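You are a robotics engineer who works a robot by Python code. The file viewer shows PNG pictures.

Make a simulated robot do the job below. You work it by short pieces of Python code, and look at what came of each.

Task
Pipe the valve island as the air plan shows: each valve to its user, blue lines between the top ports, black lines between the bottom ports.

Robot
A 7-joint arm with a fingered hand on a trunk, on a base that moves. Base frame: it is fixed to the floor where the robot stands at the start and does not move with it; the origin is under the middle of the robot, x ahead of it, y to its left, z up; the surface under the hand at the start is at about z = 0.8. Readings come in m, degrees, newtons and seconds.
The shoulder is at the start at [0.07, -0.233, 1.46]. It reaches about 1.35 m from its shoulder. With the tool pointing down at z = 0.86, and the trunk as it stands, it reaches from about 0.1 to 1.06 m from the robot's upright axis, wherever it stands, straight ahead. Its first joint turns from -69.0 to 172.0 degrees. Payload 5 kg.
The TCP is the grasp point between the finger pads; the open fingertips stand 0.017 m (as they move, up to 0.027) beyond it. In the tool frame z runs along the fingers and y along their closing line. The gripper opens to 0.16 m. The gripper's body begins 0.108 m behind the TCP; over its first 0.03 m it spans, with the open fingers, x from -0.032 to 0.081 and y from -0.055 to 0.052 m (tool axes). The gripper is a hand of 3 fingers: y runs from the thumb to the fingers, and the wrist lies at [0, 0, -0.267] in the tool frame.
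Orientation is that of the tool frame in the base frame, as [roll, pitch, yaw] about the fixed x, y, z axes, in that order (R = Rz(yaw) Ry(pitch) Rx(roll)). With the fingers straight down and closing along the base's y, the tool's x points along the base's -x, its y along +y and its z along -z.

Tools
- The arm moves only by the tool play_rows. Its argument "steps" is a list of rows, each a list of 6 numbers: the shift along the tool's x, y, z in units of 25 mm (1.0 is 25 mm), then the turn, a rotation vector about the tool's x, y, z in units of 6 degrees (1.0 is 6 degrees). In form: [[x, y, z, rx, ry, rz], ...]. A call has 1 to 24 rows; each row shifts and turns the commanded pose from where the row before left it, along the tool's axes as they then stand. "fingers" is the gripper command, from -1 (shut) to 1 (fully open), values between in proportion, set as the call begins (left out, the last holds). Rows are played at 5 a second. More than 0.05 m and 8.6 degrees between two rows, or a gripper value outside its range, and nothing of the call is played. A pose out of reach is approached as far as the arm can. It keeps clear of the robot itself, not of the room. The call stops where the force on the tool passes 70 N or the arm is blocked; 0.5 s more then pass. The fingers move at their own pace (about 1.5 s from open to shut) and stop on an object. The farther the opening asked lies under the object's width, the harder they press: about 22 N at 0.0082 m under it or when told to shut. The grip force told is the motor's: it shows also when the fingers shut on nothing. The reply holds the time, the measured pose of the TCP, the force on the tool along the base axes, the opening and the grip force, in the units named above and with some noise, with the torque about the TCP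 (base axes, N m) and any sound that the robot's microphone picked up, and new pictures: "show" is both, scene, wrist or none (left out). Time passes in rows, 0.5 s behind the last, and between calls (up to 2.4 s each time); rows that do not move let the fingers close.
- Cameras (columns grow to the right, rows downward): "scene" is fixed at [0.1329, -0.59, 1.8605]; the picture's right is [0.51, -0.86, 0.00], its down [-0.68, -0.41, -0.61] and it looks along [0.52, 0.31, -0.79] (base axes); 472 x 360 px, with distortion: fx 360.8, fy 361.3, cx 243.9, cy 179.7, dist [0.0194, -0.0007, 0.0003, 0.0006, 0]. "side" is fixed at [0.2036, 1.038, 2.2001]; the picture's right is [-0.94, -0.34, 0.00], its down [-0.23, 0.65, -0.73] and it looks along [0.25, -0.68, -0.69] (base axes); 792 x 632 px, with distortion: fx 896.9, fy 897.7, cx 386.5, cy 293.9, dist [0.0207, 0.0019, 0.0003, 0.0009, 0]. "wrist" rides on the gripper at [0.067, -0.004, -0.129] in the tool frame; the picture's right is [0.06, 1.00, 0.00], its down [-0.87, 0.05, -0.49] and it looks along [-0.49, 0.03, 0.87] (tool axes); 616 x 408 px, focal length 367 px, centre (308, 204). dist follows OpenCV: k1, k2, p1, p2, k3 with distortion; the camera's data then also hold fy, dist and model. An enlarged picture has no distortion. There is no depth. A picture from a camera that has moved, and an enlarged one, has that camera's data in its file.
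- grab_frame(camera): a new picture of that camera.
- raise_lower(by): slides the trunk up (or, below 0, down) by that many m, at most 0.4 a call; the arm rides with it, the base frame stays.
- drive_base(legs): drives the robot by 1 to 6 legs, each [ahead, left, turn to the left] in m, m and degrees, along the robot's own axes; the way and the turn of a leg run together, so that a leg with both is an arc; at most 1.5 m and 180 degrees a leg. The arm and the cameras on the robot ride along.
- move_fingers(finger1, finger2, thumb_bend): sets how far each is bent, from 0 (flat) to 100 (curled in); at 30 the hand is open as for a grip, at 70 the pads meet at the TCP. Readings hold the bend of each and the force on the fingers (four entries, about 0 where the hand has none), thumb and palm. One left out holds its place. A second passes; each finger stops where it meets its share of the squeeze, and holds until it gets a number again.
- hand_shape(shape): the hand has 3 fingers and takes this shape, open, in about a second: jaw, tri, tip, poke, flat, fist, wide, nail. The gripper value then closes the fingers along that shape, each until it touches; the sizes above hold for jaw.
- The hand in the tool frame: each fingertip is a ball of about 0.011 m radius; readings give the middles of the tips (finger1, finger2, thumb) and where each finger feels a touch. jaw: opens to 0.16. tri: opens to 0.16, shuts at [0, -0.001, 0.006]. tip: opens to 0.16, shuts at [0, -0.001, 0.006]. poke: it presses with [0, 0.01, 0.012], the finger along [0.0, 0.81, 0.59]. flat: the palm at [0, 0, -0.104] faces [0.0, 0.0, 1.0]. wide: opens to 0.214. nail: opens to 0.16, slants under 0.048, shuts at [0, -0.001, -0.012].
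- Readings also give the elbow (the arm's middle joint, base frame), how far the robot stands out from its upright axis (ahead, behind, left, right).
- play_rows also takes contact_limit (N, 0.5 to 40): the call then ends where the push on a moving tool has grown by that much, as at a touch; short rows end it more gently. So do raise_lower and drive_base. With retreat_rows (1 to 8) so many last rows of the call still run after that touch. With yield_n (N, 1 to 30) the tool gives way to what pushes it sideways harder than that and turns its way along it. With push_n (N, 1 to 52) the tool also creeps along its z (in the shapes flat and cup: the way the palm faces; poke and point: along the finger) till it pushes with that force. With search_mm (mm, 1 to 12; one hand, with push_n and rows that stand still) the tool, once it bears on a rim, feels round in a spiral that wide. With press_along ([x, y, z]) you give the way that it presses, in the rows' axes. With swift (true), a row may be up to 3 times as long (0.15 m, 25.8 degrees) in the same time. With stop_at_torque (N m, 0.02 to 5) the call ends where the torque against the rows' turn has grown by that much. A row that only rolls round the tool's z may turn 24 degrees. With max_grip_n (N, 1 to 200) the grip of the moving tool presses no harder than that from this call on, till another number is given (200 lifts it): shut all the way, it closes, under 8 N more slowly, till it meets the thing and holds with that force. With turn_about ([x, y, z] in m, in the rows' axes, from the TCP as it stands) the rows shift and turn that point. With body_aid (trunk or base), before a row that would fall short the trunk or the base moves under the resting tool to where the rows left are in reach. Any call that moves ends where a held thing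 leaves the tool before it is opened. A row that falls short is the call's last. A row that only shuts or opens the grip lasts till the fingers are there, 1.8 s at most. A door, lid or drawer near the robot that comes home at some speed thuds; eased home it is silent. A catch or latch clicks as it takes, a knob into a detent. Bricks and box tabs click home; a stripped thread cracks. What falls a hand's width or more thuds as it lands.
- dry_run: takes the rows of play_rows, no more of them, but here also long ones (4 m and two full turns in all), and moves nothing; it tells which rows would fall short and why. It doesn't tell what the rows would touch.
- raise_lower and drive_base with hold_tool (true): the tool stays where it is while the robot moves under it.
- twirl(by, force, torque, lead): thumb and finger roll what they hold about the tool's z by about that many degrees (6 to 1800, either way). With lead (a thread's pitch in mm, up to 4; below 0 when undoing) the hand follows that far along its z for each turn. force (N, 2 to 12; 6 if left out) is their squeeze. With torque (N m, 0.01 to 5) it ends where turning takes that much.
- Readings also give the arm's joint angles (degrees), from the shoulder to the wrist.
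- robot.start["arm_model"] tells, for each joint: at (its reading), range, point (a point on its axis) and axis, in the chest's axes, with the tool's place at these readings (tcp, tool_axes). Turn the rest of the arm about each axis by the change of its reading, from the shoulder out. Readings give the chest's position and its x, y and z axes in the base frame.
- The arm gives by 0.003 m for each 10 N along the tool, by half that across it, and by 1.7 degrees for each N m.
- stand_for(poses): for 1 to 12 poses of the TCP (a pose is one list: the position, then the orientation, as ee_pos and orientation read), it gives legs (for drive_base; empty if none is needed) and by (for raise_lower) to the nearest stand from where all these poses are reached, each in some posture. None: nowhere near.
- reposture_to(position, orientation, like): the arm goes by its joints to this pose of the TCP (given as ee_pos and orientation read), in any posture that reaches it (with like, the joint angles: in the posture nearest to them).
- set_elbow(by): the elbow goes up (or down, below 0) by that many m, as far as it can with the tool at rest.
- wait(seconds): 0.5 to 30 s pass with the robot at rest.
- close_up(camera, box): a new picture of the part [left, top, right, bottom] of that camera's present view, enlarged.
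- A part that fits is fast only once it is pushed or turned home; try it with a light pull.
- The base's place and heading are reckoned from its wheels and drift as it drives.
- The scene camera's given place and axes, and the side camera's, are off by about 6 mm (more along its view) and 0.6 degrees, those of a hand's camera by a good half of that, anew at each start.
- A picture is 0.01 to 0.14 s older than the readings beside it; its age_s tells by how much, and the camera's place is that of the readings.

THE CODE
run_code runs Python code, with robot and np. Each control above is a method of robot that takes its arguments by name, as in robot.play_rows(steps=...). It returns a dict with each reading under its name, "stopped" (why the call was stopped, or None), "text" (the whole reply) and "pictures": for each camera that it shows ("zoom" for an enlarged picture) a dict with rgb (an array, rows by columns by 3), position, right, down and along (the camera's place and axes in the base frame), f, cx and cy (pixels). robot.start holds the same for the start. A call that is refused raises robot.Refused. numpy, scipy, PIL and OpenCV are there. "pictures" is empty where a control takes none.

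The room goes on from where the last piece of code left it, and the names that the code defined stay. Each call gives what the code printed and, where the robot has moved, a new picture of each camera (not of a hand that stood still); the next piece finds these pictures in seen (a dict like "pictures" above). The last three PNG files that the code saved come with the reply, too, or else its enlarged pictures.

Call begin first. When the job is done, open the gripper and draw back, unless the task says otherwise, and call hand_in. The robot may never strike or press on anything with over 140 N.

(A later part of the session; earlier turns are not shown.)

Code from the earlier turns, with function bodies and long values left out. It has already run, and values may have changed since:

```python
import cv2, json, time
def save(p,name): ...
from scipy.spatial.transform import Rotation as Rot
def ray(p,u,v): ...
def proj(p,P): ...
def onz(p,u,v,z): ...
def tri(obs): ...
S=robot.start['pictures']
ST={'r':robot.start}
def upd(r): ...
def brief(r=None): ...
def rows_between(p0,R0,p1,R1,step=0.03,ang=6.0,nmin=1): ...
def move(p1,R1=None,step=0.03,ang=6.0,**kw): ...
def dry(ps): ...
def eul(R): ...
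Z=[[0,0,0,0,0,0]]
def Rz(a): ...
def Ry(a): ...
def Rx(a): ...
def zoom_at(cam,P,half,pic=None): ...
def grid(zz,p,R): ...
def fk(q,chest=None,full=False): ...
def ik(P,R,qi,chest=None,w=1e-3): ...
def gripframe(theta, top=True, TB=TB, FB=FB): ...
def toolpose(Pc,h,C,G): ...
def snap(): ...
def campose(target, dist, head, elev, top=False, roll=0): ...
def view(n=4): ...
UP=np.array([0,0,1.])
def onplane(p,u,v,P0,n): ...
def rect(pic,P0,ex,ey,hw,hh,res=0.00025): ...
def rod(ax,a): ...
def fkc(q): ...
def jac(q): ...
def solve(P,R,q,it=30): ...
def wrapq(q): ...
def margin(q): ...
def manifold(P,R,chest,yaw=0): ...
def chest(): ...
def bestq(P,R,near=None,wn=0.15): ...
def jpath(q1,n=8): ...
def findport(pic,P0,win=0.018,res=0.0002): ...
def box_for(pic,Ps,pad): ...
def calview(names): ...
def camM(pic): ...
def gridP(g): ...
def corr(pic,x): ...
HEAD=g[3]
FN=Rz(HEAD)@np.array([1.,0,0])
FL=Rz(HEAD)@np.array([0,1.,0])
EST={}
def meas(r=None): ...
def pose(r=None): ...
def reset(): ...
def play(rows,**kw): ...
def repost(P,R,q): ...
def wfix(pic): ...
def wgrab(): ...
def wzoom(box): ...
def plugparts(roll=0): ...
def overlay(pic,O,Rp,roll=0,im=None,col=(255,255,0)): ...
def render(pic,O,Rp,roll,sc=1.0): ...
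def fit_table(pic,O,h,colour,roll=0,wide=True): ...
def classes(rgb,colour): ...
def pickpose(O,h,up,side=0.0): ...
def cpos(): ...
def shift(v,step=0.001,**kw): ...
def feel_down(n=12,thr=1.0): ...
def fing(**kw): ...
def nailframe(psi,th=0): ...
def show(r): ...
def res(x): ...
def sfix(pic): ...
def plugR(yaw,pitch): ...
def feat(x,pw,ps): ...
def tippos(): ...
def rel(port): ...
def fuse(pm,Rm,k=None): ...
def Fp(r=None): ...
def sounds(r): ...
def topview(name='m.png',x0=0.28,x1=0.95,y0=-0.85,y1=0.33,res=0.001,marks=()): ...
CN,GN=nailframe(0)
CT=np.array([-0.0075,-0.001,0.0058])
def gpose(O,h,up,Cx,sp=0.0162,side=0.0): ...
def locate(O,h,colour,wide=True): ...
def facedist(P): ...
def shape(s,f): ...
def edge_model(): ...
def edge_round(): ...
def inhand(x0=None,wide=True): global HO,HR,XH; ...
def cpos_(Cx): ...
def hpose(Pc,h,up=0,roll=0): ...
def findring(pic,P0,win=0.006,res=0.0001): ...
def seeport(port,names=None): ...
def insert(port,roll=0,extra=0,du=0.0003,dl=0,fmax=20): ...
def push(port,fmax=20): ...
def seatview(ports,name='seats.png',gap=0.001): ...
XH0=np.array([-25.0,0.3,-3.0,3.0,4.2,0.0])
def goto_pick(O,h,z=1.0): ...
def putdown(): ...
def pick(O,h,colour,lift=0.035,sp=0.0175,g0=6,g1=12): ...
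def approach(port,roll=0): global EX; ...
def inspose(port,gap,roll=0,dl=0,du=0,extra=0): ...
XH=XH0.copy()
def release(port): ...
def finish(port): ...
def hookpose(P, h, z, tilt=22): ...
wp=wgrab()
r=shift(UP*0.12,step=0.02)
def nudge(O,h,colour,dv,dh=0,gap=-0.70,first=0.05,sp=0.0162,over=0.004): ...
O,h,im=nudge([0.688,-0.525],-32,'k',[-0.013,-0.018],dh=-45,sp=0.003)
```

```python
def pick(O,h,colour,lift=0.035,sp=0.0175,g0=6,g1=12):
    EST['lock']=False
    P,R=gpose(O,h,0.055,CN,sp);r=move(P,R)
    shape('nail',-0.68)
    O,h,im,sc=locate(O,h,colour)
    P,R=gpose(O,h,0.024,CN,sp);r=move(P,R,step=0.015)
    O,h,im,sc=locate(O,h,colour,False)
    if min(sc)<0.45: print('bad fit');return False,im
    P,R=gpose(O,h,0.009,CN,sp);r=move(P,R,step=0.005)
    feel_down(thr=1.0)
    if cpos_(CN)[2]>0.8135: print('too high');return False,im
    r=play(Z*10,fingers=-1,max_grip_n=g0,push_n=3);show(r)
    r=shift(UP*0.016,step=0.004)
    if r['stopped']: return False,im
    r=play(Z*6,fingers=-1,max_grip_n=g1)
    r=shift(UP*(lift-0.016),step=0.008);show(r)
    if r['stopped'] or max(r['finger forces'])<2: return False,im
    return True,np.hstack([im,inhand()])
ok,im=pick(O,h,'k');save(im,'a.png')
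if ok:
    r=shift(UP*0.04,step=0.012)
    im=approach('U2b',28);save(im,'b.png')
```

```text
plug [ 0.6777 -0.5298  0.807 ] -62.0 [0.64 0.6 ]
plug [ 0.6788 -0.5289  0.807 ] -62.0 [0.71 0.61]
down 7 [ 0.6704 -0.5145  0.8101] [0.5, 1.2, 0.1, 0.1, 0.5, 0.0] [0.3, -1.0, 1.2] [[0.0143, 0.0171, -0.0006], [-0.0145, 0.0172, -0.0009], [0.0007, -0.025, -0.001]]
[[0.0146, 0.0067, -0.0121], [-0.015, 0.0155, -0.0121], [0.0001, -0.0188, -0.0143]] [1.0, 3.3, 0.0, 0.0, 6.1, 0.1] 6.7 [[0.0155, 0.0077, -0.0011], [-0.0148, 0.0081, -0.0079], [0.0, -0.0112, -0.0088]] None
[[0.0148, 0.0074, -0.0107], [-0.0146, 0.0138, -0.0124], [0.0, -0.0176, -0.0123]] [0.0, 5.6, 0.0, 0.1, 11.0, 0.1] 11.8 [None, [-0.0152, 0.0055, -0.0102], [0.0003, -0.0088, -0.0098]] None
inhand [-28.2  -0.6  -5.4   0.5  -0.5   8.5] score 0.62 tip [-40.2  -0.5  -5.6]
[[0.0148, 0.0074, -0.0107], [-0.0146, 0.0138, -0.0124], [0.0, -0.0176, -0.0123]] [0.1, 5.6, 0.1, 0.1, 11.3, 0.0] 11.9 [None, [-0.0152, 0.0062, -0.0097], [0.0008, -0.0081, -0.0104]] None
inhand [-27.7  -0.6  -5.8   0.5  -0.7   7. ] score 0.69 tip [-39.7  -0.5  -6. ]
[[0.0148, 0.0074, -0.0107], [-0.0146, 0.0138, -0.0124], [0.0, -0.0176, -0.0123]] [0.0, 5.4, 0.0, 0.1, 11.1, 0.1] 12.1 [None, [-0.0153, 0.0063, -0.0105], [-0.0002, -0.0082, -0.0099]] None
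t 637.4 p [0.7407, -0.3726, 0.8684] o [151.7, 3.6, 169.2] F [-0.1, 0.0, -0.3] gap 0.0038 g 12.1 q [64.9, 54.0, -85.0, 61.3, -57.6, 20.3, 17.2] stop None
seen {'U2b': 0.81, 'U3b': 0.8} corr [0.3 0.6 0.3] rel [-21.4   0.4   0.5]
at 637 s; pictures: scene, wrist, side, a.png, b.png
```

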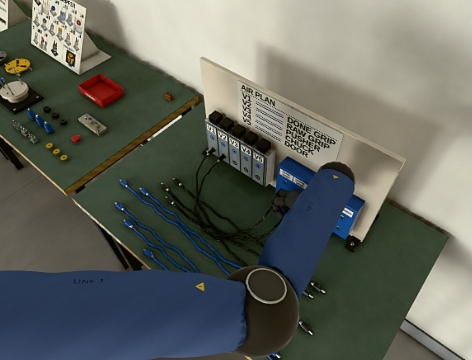

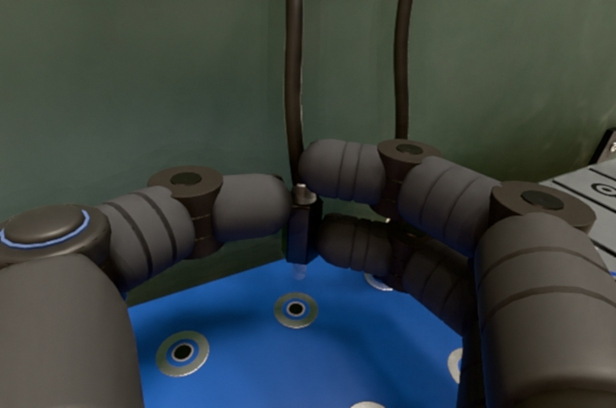

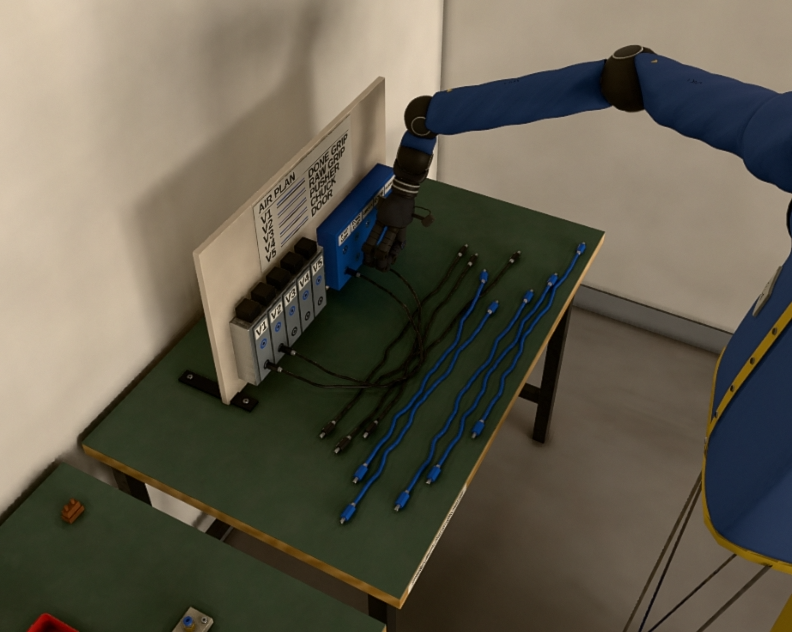

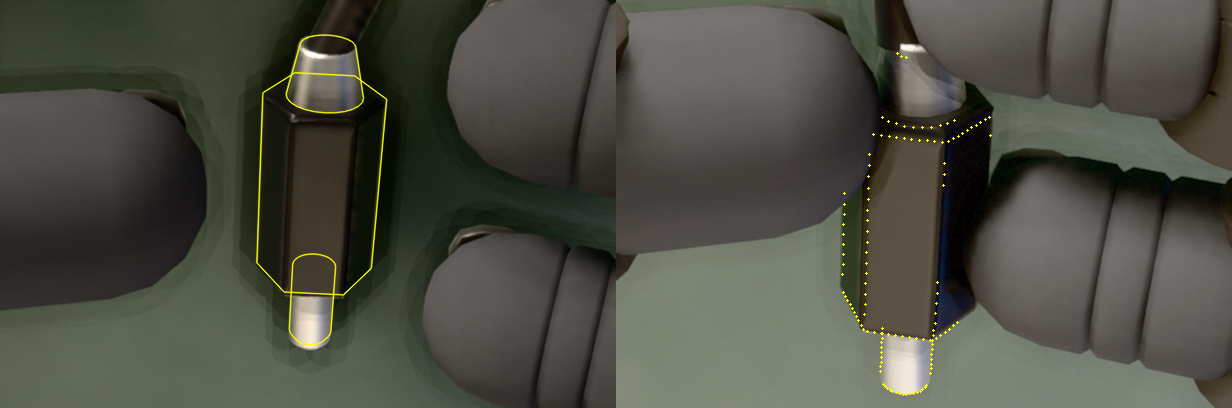

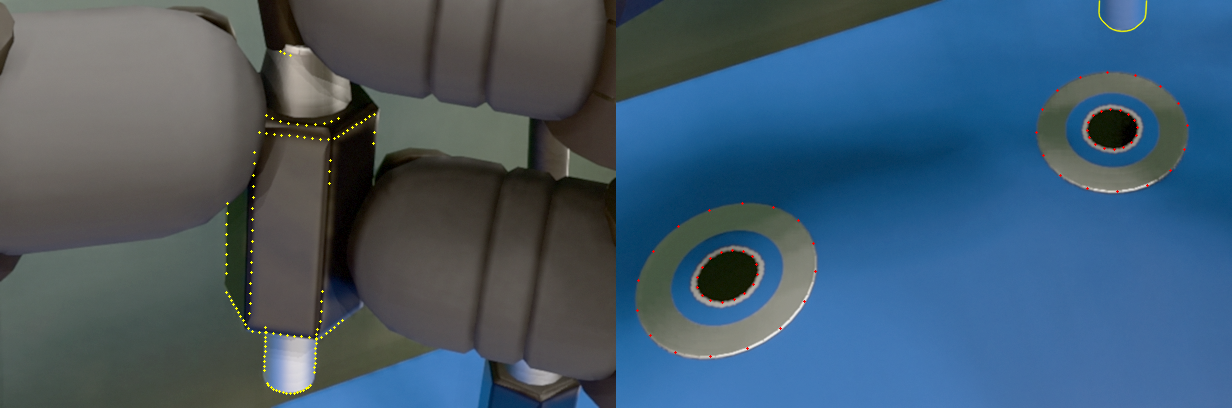

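```python
def exneed(): return max(0,np.degrees((33.5+XH[0])/105)-XH[4])
def approach(port,roll=0):
    global EX
    EST['lock']=False;EX=exneed()
    P,R=inspose(port,0.06,roll,extra=EX);r=move(P+UP*0.015,R,step=0.015,ang=4);show(r)
    if r['stopped']: raise RuntimeError('stopped')
    a=inhand(XH);EX=exneed()
    P,R=inspose(port,0.022,roll,extra=EX);r=move(P,R,step=0.008,contact_limit=4);brief()
    b=seeport(port)
    return a if b is None else np.hstack([a,b])
def fuse(pm,Rm,k=None):
    dp=pm-EST['p'];dr=Rot.from_matrix(Rm@EST['R'].T).as_rotvec()
    if EST.get('lock') and np.linalg.norm(dp)<0.012: return
    if np.linalg.norm(dp)>0.0055 or np.degrees(np.linalg.norm(dr))>1.2: EST['n']=0
    EST['n']=min(5,EST['n']+1);k=1/EST['n']
    EST['p']=EST['p']+k*dp;EST['R']=Rot.from_rotvec(k*dr).as_matrix()@EST['R']
def plugin(port,roll,fmax=24):
    global XH
    for k in range(2):
        ok=insert(port,roll,exneed(),fmax=fmax)
        if ok: return finish(port)
        save(wzoom([240,172,368,300]),'fail.png')
        if rel(port)[0]>5.5 or k==1: return False
        r=shift(-FN*0.04,step=0.005);show(r)
        if max(r['finger forces'])<2: return False
        XH=(XH+XH0)/2;save(approach(port,roll),'b.png')
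if plugin('U2b',28): seatview(['U1b','U2b']);topview()
```

```text
seen {'U2b': 0.8, 'U3b': 0.79} corr [-0.  -0.4 -1.1] rel [-12.   -0.4  -0.8]
0:-0,-0,0 1:1,-0,-1 2:-0,0,0 3:-2,-0,0 4:-5,-1,0
[0.0, 5.2, 0.0, 0.1, 11.6, 0.0] [0.0, -0.05, -0.06] [None, [-0.0147, 0.006, -0.0091], [-0.0002, -0.0084, -0.0098]] [ 4.  -0.   0.3]
[[0.0152, 0.0053, -0.0096], [-0.0153, 0.0132, -0.0103], [-0.0005, -0.0166, -0.013]] [0.0, 6.4, 0.1, 0.1, 13.3, 0.1] 12.4 [None, [-0.0161, 0.0045, -0.0047], [-0.0013, -0.0071, -0.0075]] None
[[0.0152, 0.0053, -0.0096], [-0.0153, 0.0132, -0.0103], [-0.0011, -0.0163, -0.0142]] [0.0, 6.2, 0.1, 0.0, 13.9, 0.0] 12.3 [None, [-0.0179, 0.0048, -0.0041], [-0.0001, -0.0063, -0.0081]] None
inhand [-25.6  -0.8  -3.1  -1.    3.1  -7.6] score 0.71 tip [-37.5  -1.   -2.5]
t 649.8 p [0.7419, -0.3749, 0.87] o [152.0, 4.2, 170.6] F [0.2, -1.0, 0.4] gap 0.0005 g 12.1 q [66.2, 54.1, -86.6, 61.0, -57.6, 21.3, 15.8] stop None
seen {'U2b': 0.81, 'U3b': 0.79} corr [ 0.1 -0.3 -0.3] rel [-21.6  -0.9  -0.5]
seen {'U2b': 0.8, 'U3b': 0.79} corr [0.2 0.8 0.7] rel [-12.    0.8   1. ]
0:-1,-0,-1 1:-3,-0,0 2:-5,-1,0
[0.1, 5.8, 0.0, 0.0, 15.4, 0.0] [0.02, -0.07, -0.03] [None, [-0.0173, 0.0047, -0.0036], [0.0006, -0.0071, -0.0062]] [ 2.  -0.   0.3]
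at 654 s; pictures: scene, wrist, side, b.png, fail.png
```

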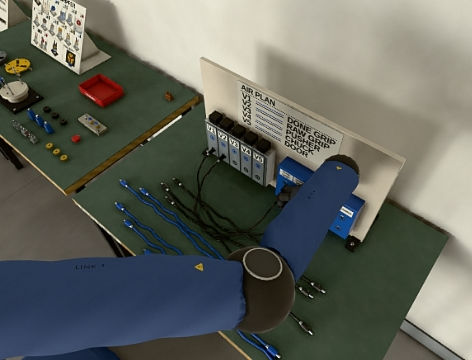

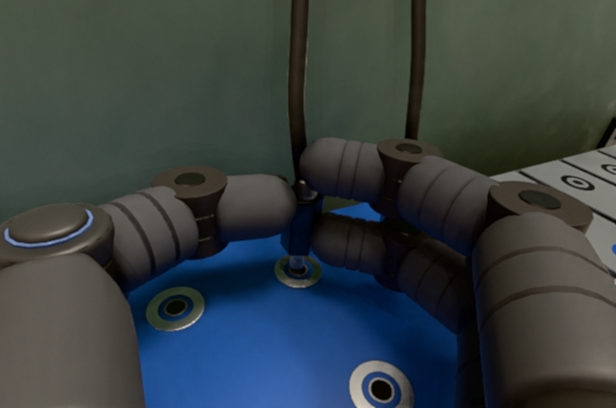

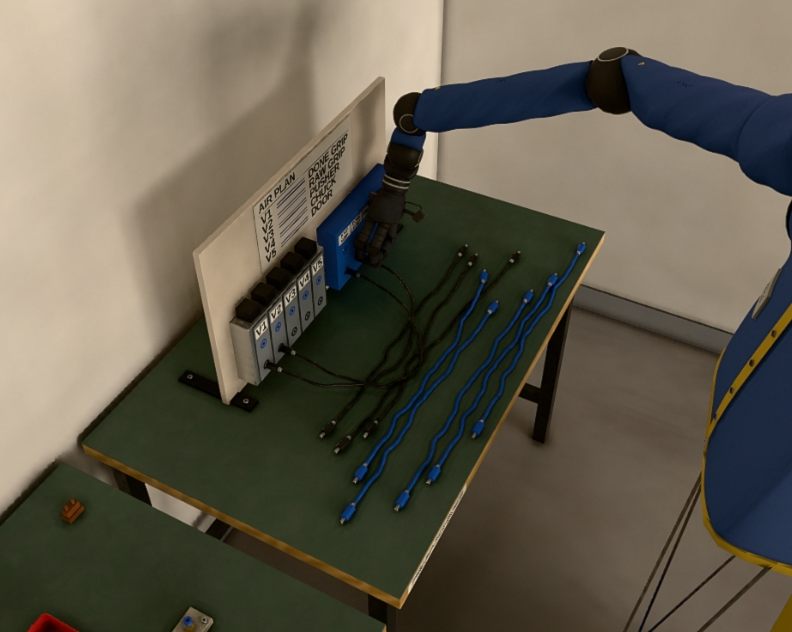

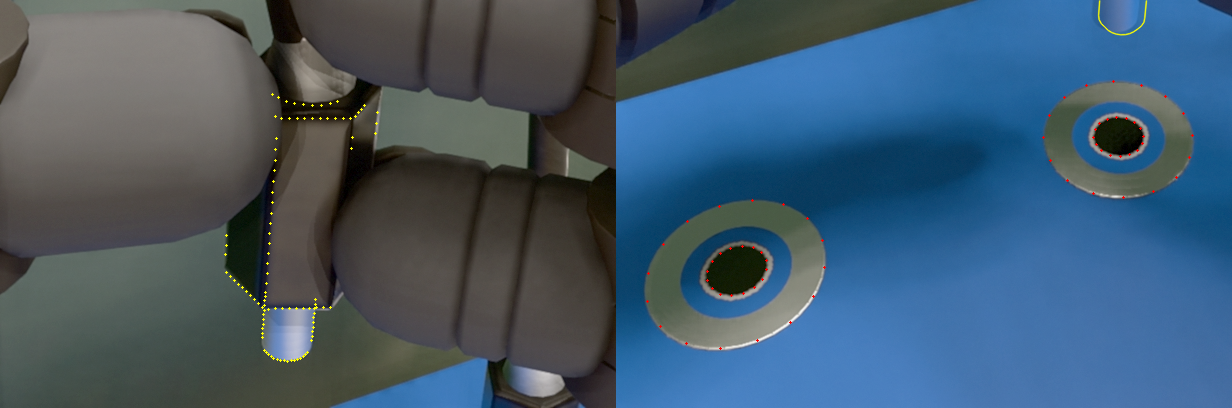

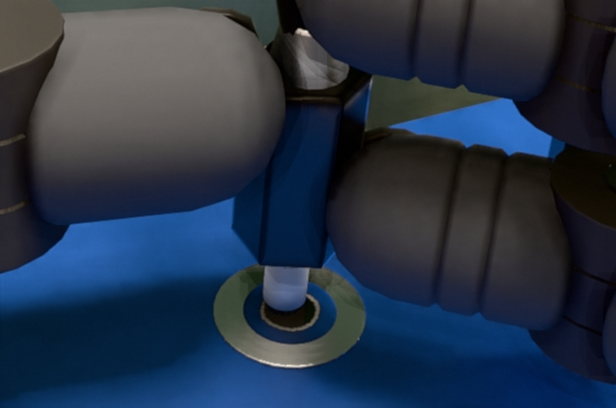

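```python
Rroll=Rz(HEAD)@Rx(28)
r=shift(-FN*0.004)
r=shift(Rroll@np.array([0,0.0005,0.003]))
r=shift(FN*0.002);print(Fp(),rel('U2b'));show(r)
save(wzoom([240,172,368,300]),'a.png')
```

```text
[-0.9 -0.6  0.5] [ 0.  -1.   3.2]
[[0.0144, 0.007, -0.0094], [-0.0154, 0.0122, -0.011], [-0.0011, -0.0163, -0.0142]] [0.0, 6.1, 0.1, 0.0, 14.1, 0.0] 12.7 [None, [-0.0161, 0.005, -0.0032], [0.0007, -0.0071, -0.0071]] None
at 657 s; pictures: scene, wrist, side, a.png
```

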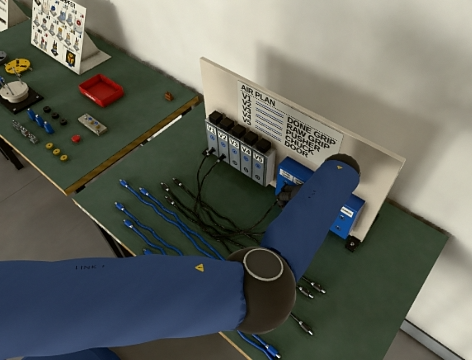

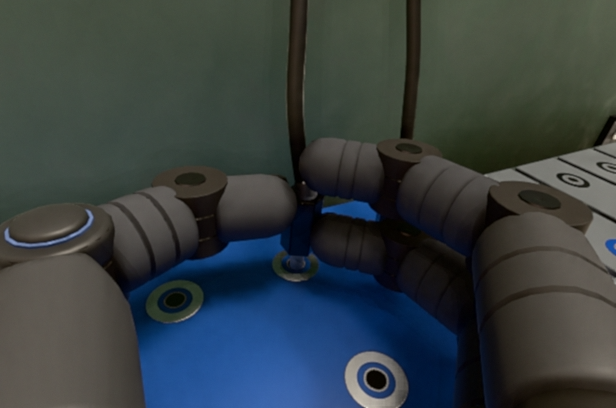

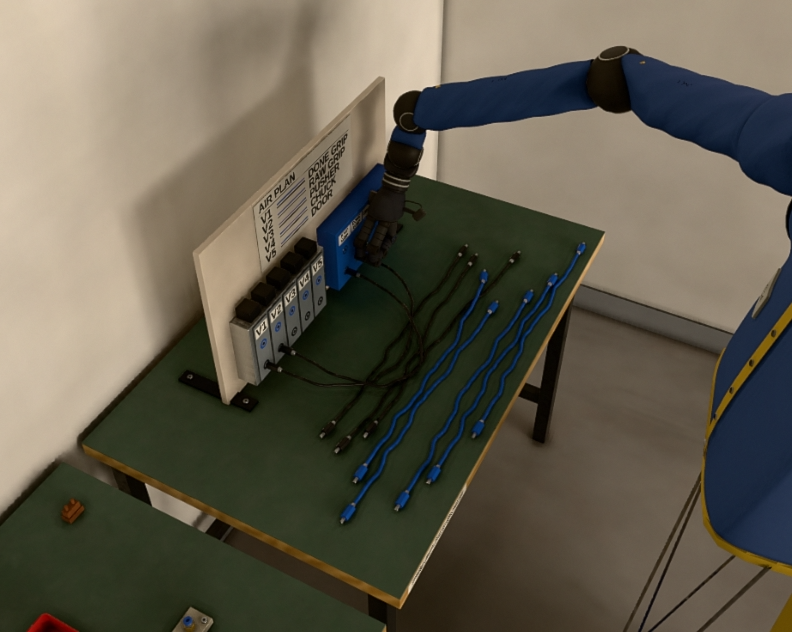

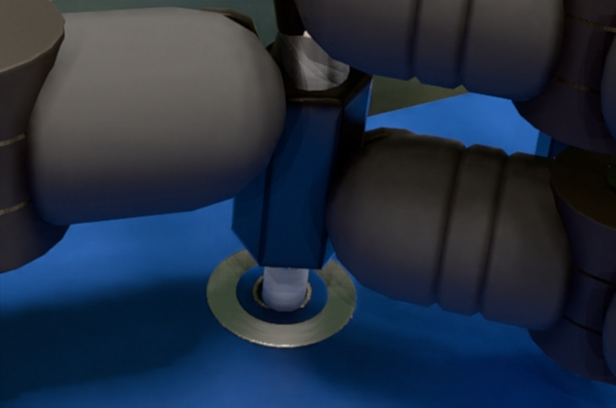

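```python
r=shift(Rroll@np.array([0,-0.0003,-0.0004]))
def push(port,fmax=20,early=4.5):
    log=[];snap=False;lat=np.zeros(3)
    for i in range(22):
        r=shift(FN*0.001+lat,step=0.002);F=Fp();d=rel(port)[0];s=sounds(r);log.append(f'{d:.0f}:{F[0]:.0f},{F[1]:.0f},{F[2]:.0f}'+(str(s) if s else ''))
        lat=(FL*F[1]*(abs(F[1])>1.6)+UP*F[2]*(abs(F[2])>1.6))*0.00018
        if any('snap' in x for x in s): snap=True;break
        if r['stopped'] or (d<4.5 and F[0]<-early) or F[0]<-fmax: break
    print(' '.join(log));print(r['finger forces'],r['ft_torque'],r.get('touch'),rel(port))
    return snap
if push('U2b',24,5.5):
    if finish('U2b'): seatview(['U1b','U2b']);topview()
else: save(wzoom([240,172,368,300]),'a.png')
```

```text
1:0,-0,-0 2:-1,1,-1 3:-3,0,-1 4:-3,0,-0 5:-3,1,-0 6:-4,1,-0 7:-6,2,-0 8:-6,1,0 9:-7,1,0 10:-9,1,-0 11:-10,-0,1 12:-12,1,0 13:-8,-1,2['heard: snap']
[0.0, 6.8, 0.0, 0.0, 14.7, 0.0] [0.0, -0.12, -0.03] [None, [-0.019, 0.0067, -0.0026], [0.0009, -0.0076, -0.0062]] [13.  -1.   2.7]
pull [-6.5, -3.4, 0.1, 4.1, 5.1] True []
seat [ 9.4 -1.   2.7] [ 2.2  1.1 -1.3]
[0.0, 0.1, 0.0, 0.1, 0.0, 0.0] [ 0.5  0.2 -0.1] []
[ 0.3 -0.4  0.3] []
at 672 s; pictures: scene, wrist, side, seats.png, m.png
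```

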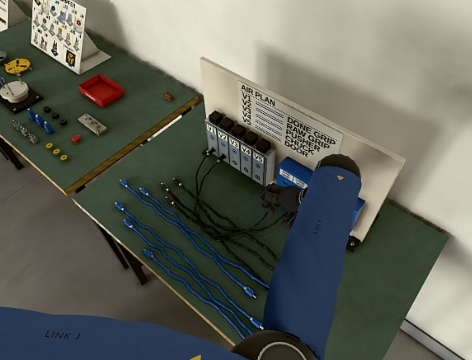

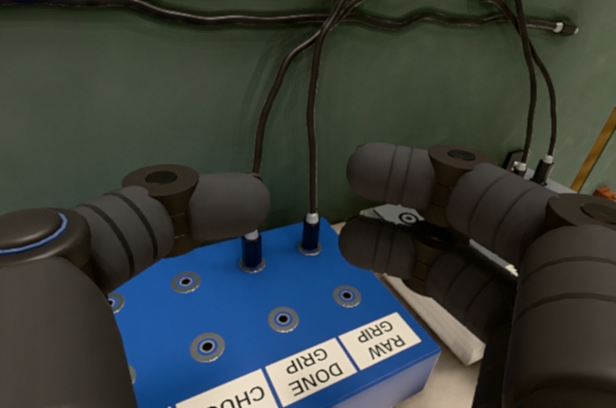

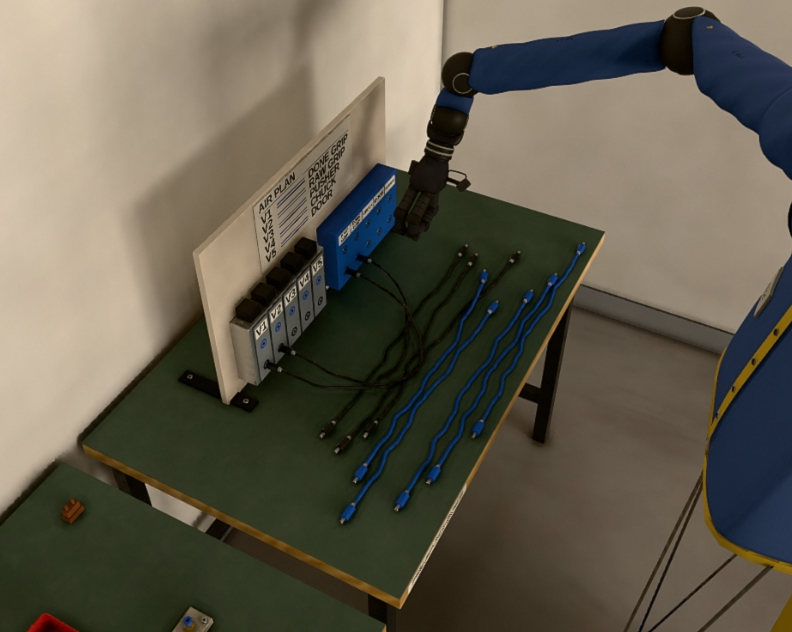

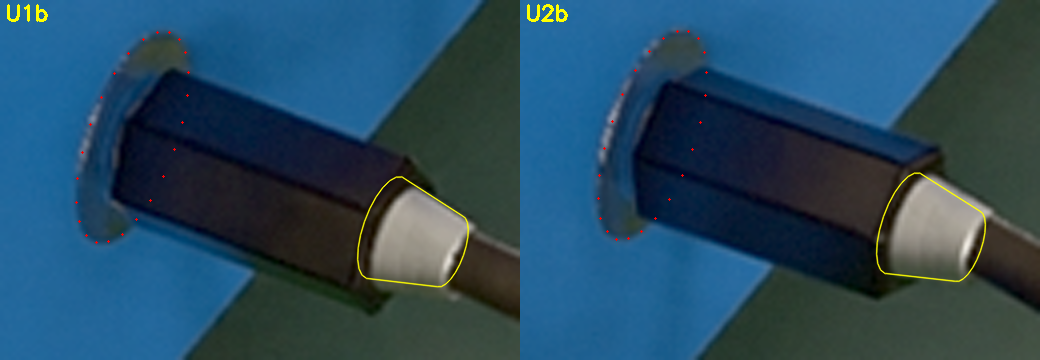

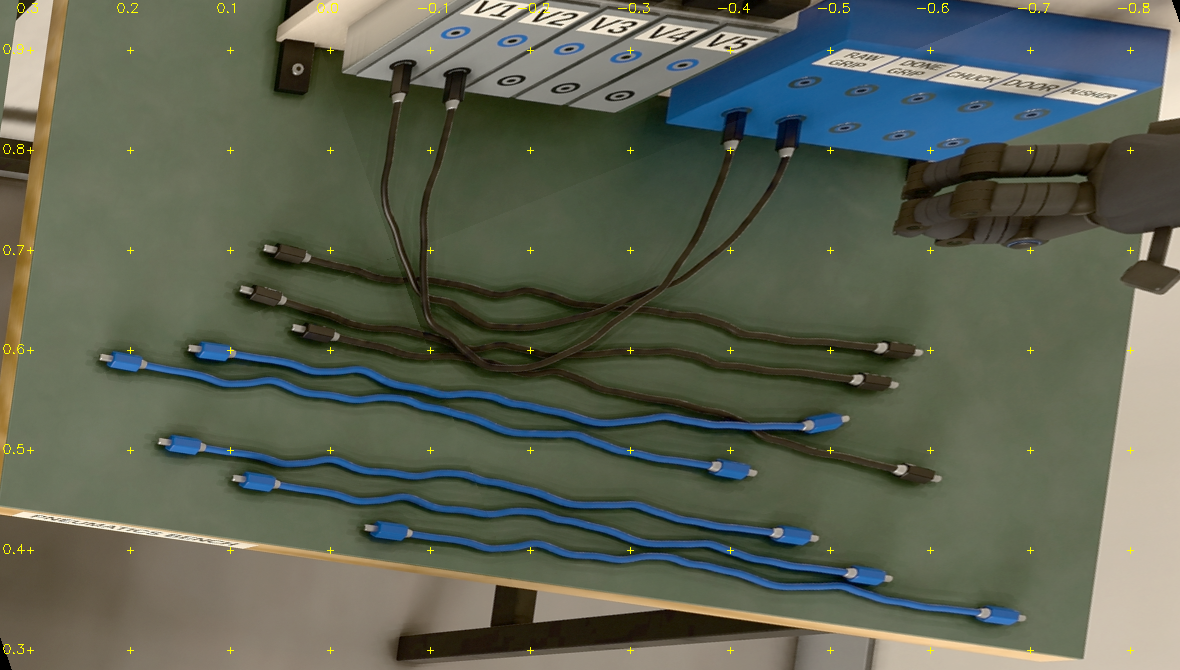

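```python
def goto(O,h,z=1.0,Cx=None):
    p,R=pose();P,R1=gpose(O,h,z-0.807,CN)
    if p[2]<z-0.03: move([p[0],p[1],z-0.012],R)
    t=dry([(P,R1),gpose(O,h,0.004,CN)]).split('\n')[0]
    if 'every row' not in t: print(t[:400])
    r=move(P,R1);print(r['joint angles'],(pose()[0]-P).round(3))
O=[0.700,0.054];h=77
goto(O,h);shape('tip',-0.74)
O,h,im=nudge(O,h,'k',[0.036,-0.004],dh=-6,gap=-0.74,over=0.003);save(im,'a.png')
```

```text
[90.9, 26.4, -110.7, 89.2, -69.7, 0.8, -13.9] [0.001 0.001 0.   ]
plug [0.6994 0.0556 0.807 ] 76.3 [0.91 0.71]
F [0.2, 1.2, -0.1] [0.0, 0.0, 0.0, 0.1, 0.1, 0.1]
plug [0.7307 0.0467 0.807 ] 64.6 [0.84 0.74]
at 690 s; pictures: scene, wrist, side, a.png
```

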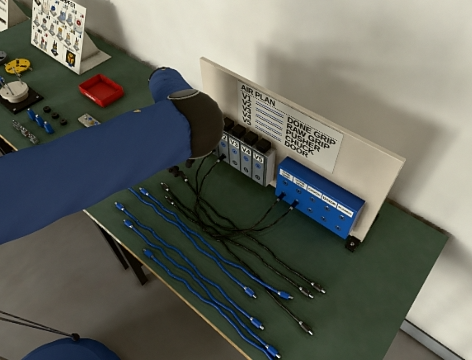

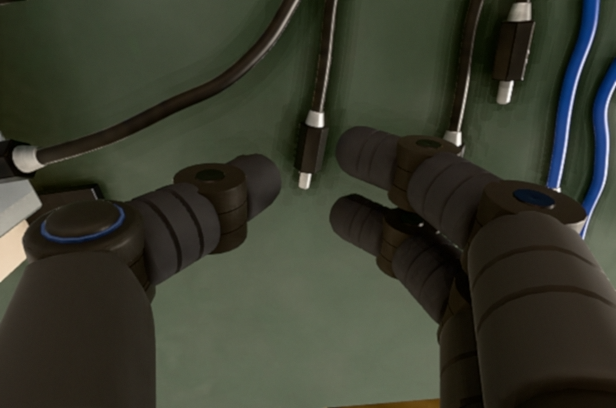

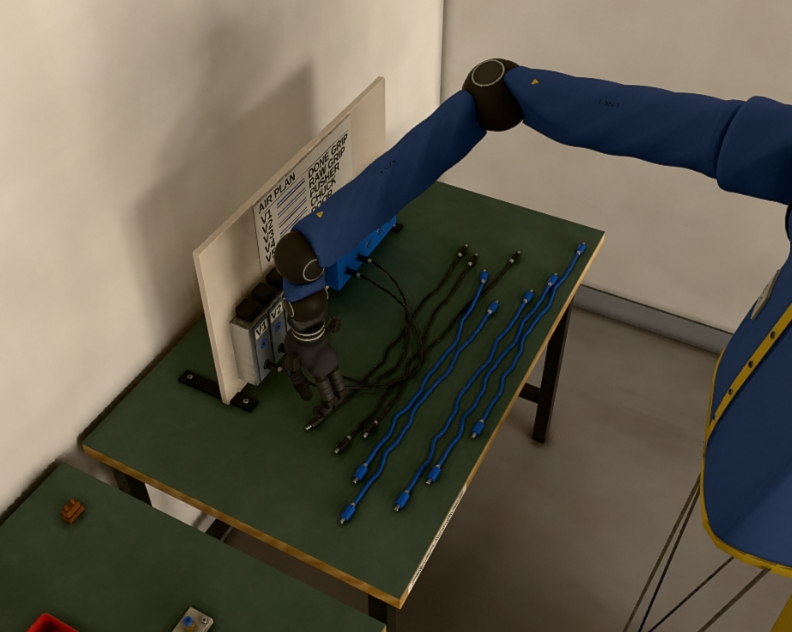

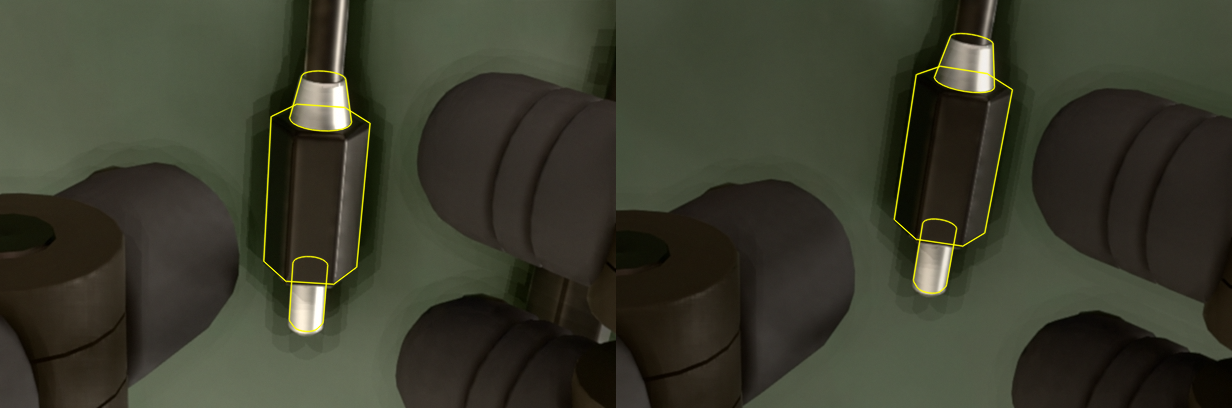

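```python
def pick(O,h,colour,lift=0.035,sp=0.0175,g0=6,g1=12,front=0):
    EST['lock']=False
    P,R=gpose(O,h,0.055,CN,sp-front);r=move(P,R)
    shape('nail',-0.68)
    O,h,im,sc=locate(O,h,colour)
    P,R=gpose(O,h,0.024,CN,sp-front);r=move(P,R,step=0.015)
    if front:
        P,R=gpose(O,h,0.012,CN,sp-front);r=move(P,R,step=0.006)
        P,R=gpose(O,h,0.012,CN,sp);r=move(P,R,step=0.006)
    O,h,im,sc=locate(O,h,colour,False)
    if min(sc)<0.4: print('bad fit');return False,im
    P,R=gpose(O,h,0.009,CN,sp);r=move(P,R,step=0.005)
    feel_down(thr=1.0)
    if cpos_(CN)[2]>0.8135: print('too high');return False,im
    r=play(Z*10,fingers=-1,max_grip_n=g0,push_n=3);show(r)
    r=shift(UP*0.016,step=0.004)
    if r['stopped']: return False,im
    r=play(Z*6,fingers=-1,max_grip_n=g1)
    r=shift(UP*(lift-0.016)+Rz(h)[:,0]*front,step=0.008);show(r)
    if r['stopped'] or max(r['finger forces'])<2: return False,im
    return True,np.hstack([im,inhand()])
r=shift([-0.02,0.04,0.02],step=0.02)
ok,im=pick(O,h,'k',front=0.04,sp=0.017);save(im,'a.png')
```

```text
plug [0.7305 0.0464 0.807 ] 64.5 [0.82 0.74]
plug [0.7312 0.0467 0.807 ] 64.8 [0.74 0.63]
down 6 [0.7233 0.0319 0.811 ] [0.2, 1.1, 0.1, 0.0, 0.4, 0.0] [-0.7, -0.4, 2.3] [None, [-0.0139, 0.0165, -0.0015], [-0.0005, -0.0251, -0.0013]]
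[[0.0157, 0.0067, -0.0113], [-0.0146, 0.0156, -0.0118], [-0.0001, -0.0187, -0.0128]] [1.2, 3.1, 0.0, 0.0, 6.7, 0.0] 5.0 [[0.0152, 0.0068, -0.0011], [-0.0153, 0.0088, -0.007], [0.0003, -0.0112, -0.0086]] None
[[0.0154, 0.0066, -0.0121], [-0.015, 0.0131, -0.0101], [0.0006, -0.0164, -0.0122]] [0.0, 5.8, 0.0, 0.0, 12.2, 0.0] 12.2 [None, [-0.0193, 0.0062, -0.0039], [-0.0019, -0.008, -0.0063]] None
inhand [-24.9   0.3  -2.    2.1   5.8  -2.5] score 0.64 tip [-36.9   0.7  -0.8]
at 713 s; pictures: scene, wrist, side, a.png
```

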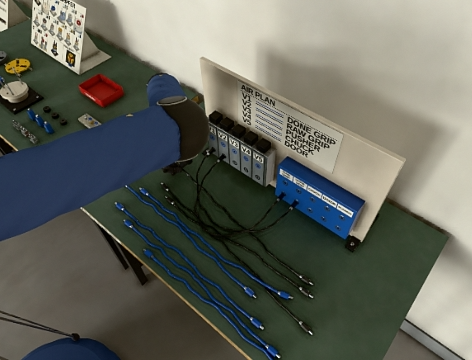

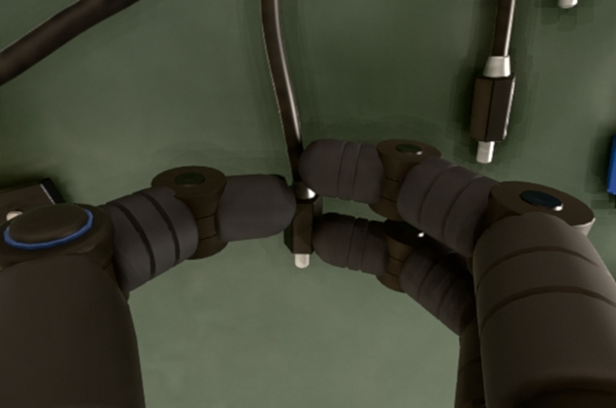

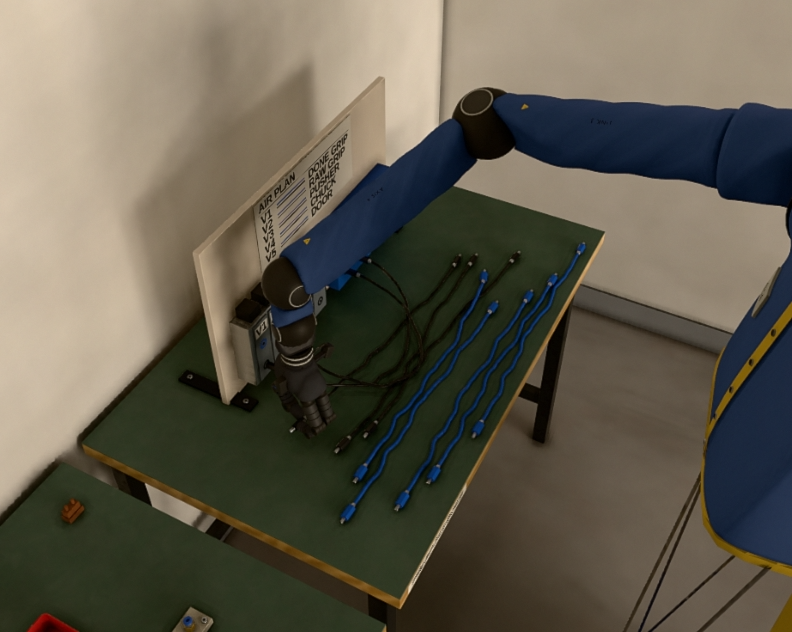

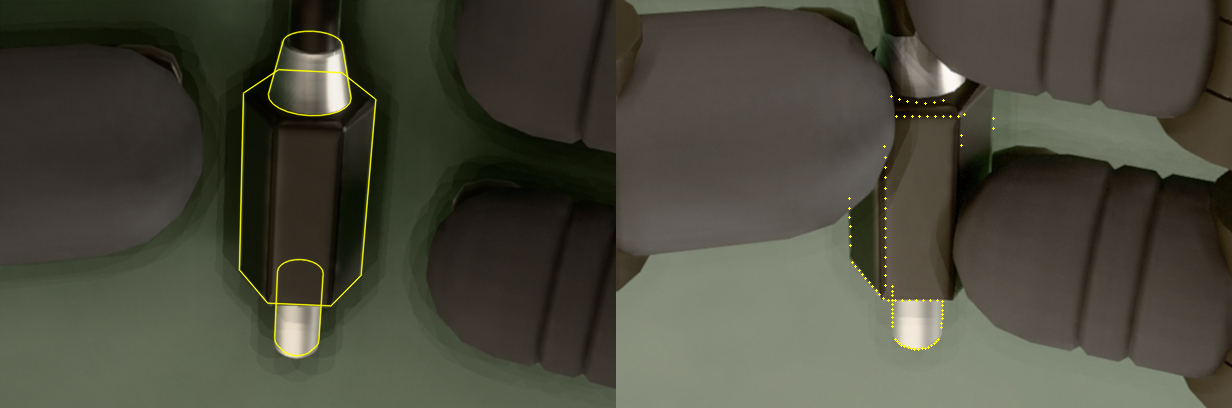

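```python
path=[hpose([0.74,0.27,0.86],78),hpose([0.72,0.36,1.05],60,20),hpose([0.70,0.34,1.30],25,45),hpose([0.70,0.18,1.45],HEAD,60),hpose([0.68,0.12,1.55],HEAD,65)]
print(dry(path).split('\n')[0])
ims=[]
for k,pp in enumerate(path[:3]):
    r=move(*pp,step=0.015,ang=4,contact_limit=4);print(r['ft_force'],r['finger forces'],r['joint angles'])
    ims.append(cv2.resize(robot.close_up(camera='side',box=[200,220,520,476])['pictures']['zoom']['rgb'],(528,421)))
    if r['stopped']: break
save(np.hstack(ims),'a.png')
```

```text
every row is in reach
[-0.1, 0.1, -0.6] [0.0, 5.7, 0.0, 0.1, 12.5, 0.0] [78.7, 0.8, -111.1, 58.3, -65.8, 1.0, -18.1]
[-1.1, -0.7, -0.4] [0.0, 6.0, 0.0, 0.1, 12.7, 0.1] [84.6, 10.4, -96.8, 83.4, -62.0, -8.9, 10.6]
[-1.4, 1.0, 0.4] [0.1, 6.0, 0.0, 0.0, 12.7, 0.1] [94.5, 15.5, -87.8, 108.0, -72.4, -36.1, 61.9]
at 741 s; pictures: scene, wrist, side, a.png
```

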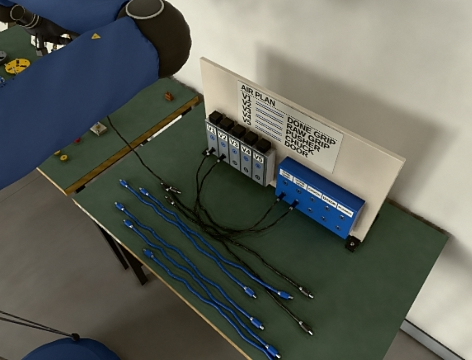

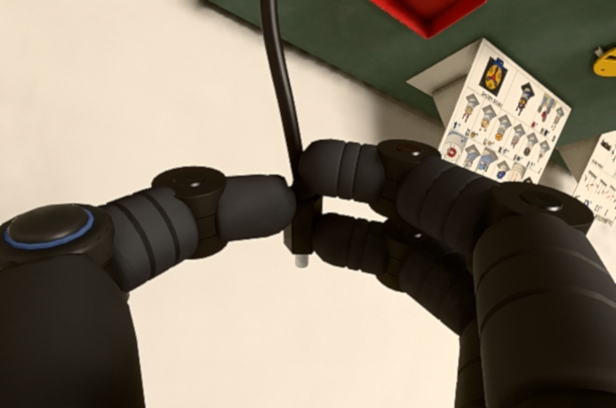

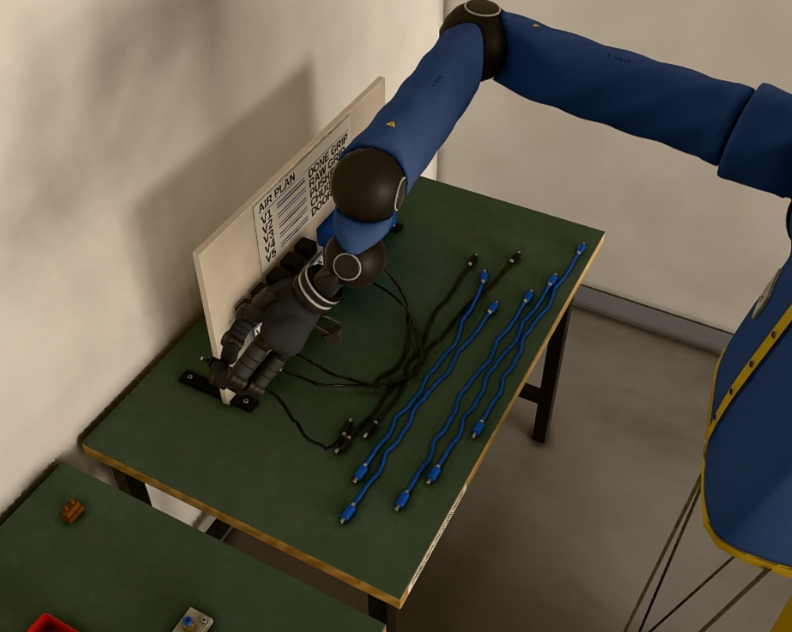

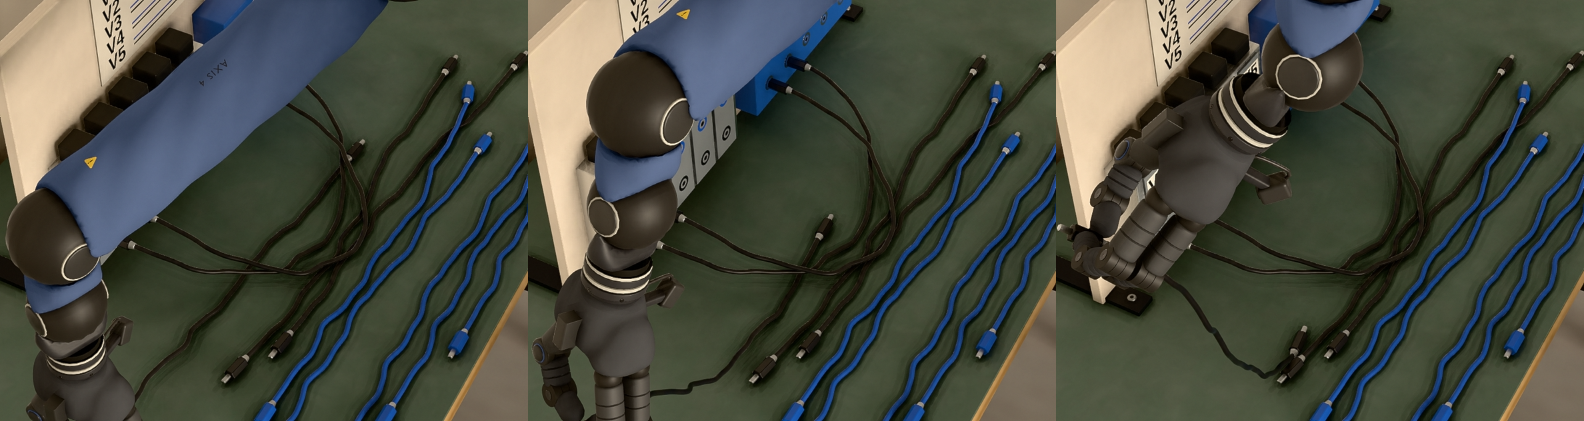

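```python
r=move(*path[3],step=0.015,ang=4);r=move(*path[4],step=0.008,ang=4)
r=move(*hpose([0.70,-0.55,1.55],HEAD,65),step=0.015,ang=4);brief()
r=upd(robot.wait(seconds=2))
```

```text
t 758.8 p [0.7101, -0.55, 1.5428] o [179.8, 65.0, 171.8] F [-0.5, 0.0, -0.1] gap 0.001 g 11.7 q [137.8, 86.4, -113.8, 107.3, -52.9, -19.4, 20.5] stop None
at 761 s; pictures: scene, wrist, side
```

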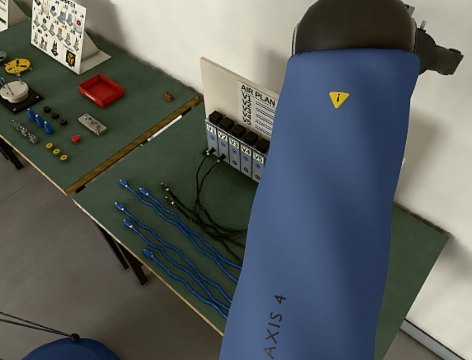

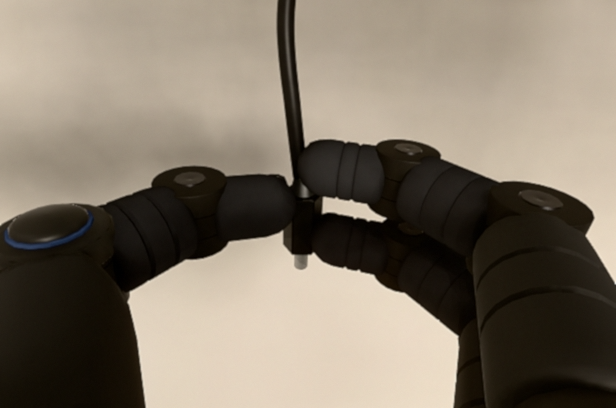

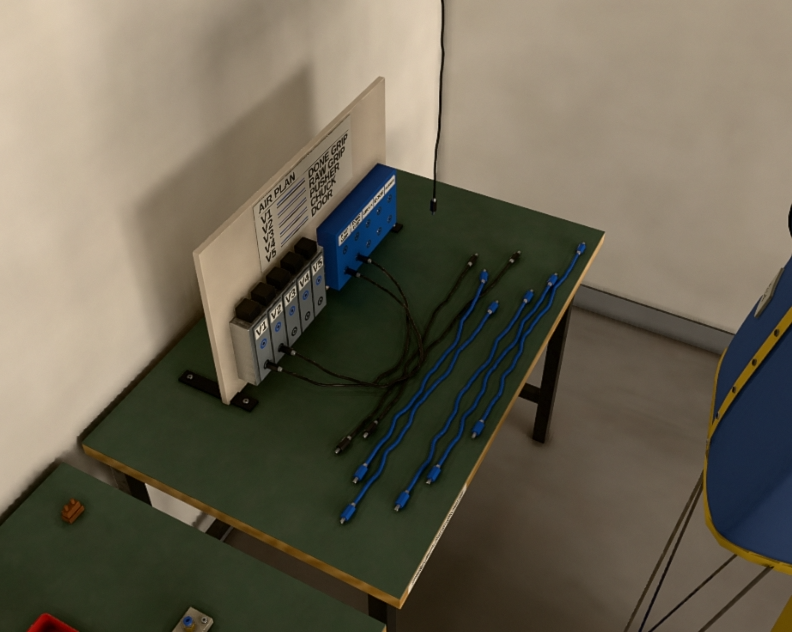

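```python
def laydown(uv,target,dirn,endx=0.72,drop=0.642):
    X=onz(sfix(S['side']),*uv,cpos_(CN)[2]-drop);print('tip',X,cpos_(CN))
    Pc=cpos_(CN)+np.array([target[0],target[1],0.805])-X
    r=move(*hpose(Pc+UP*0.02,HEAD,65),step=0.01)
    for d,dz,up in ((0.06,-0.03,62),(0.17,-0.12,55),(0.30,-0.27,40)):
        r=move(*hpose(Pc+FL*dirn*d+UP*dz,HEAD,up),step=0.012,ang=4)
    brief()
laydown((432,216),(0.695,-0.585),+1)
r=move(*hpose([0.74,-0.15,1.02],HEAD,15,15),step=0.015,ang=4)
im=approach('V3b',28);save(im,'a.png')
```

```text
tip [ 0.6734 -0.5423  0.9091] [ 0.7005 -0.5499  1.5511]
t 774.7 p [0.7674, -0.2955, 1.1634] o [-180.0, 39.7, 171.8] F [-0.9, -0.1, 0.2] gap 0.0013 g 11.9 q [111.4, 59.5, -124.5, 109.0, -47.5, -27.5, 50.3] stop None
[[0.0146, 0.006, -0.0112], [-0.015, 0.0131, -0.0101], [0.0006, -0.0164, -0.0122]] [0.0, 5.9, 0.0, 0.1, 12.9, 0.0] 12.4 [None, [-0.0168, 0.0059, -0.0047], [-0.0002, -0.0079, -0.0056]] None
inhand [-24.5  -0.1  -3.5   0.6   2.7  -3.6] score 0.74 tip [-36.5   0.1  -2.9]
t 782.9 p [0.7797, -0.108, 0.8693] o [152.0, 3.9, 168.8] F [-0.5, -0.1, 0.3] gap 0.0013 g 11.8 q [81.2, 41.1, -116.5, 75.7, -33.1, 16.4, 50.5] stop None
seen {'V3b': 0.71, 'V4b': 0.7} corr [-0.1 -0.1 -0.4] rel [-22.3   0.1  -0.4]
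at 783 s; pictures: scene, wrist, side, a.png
```

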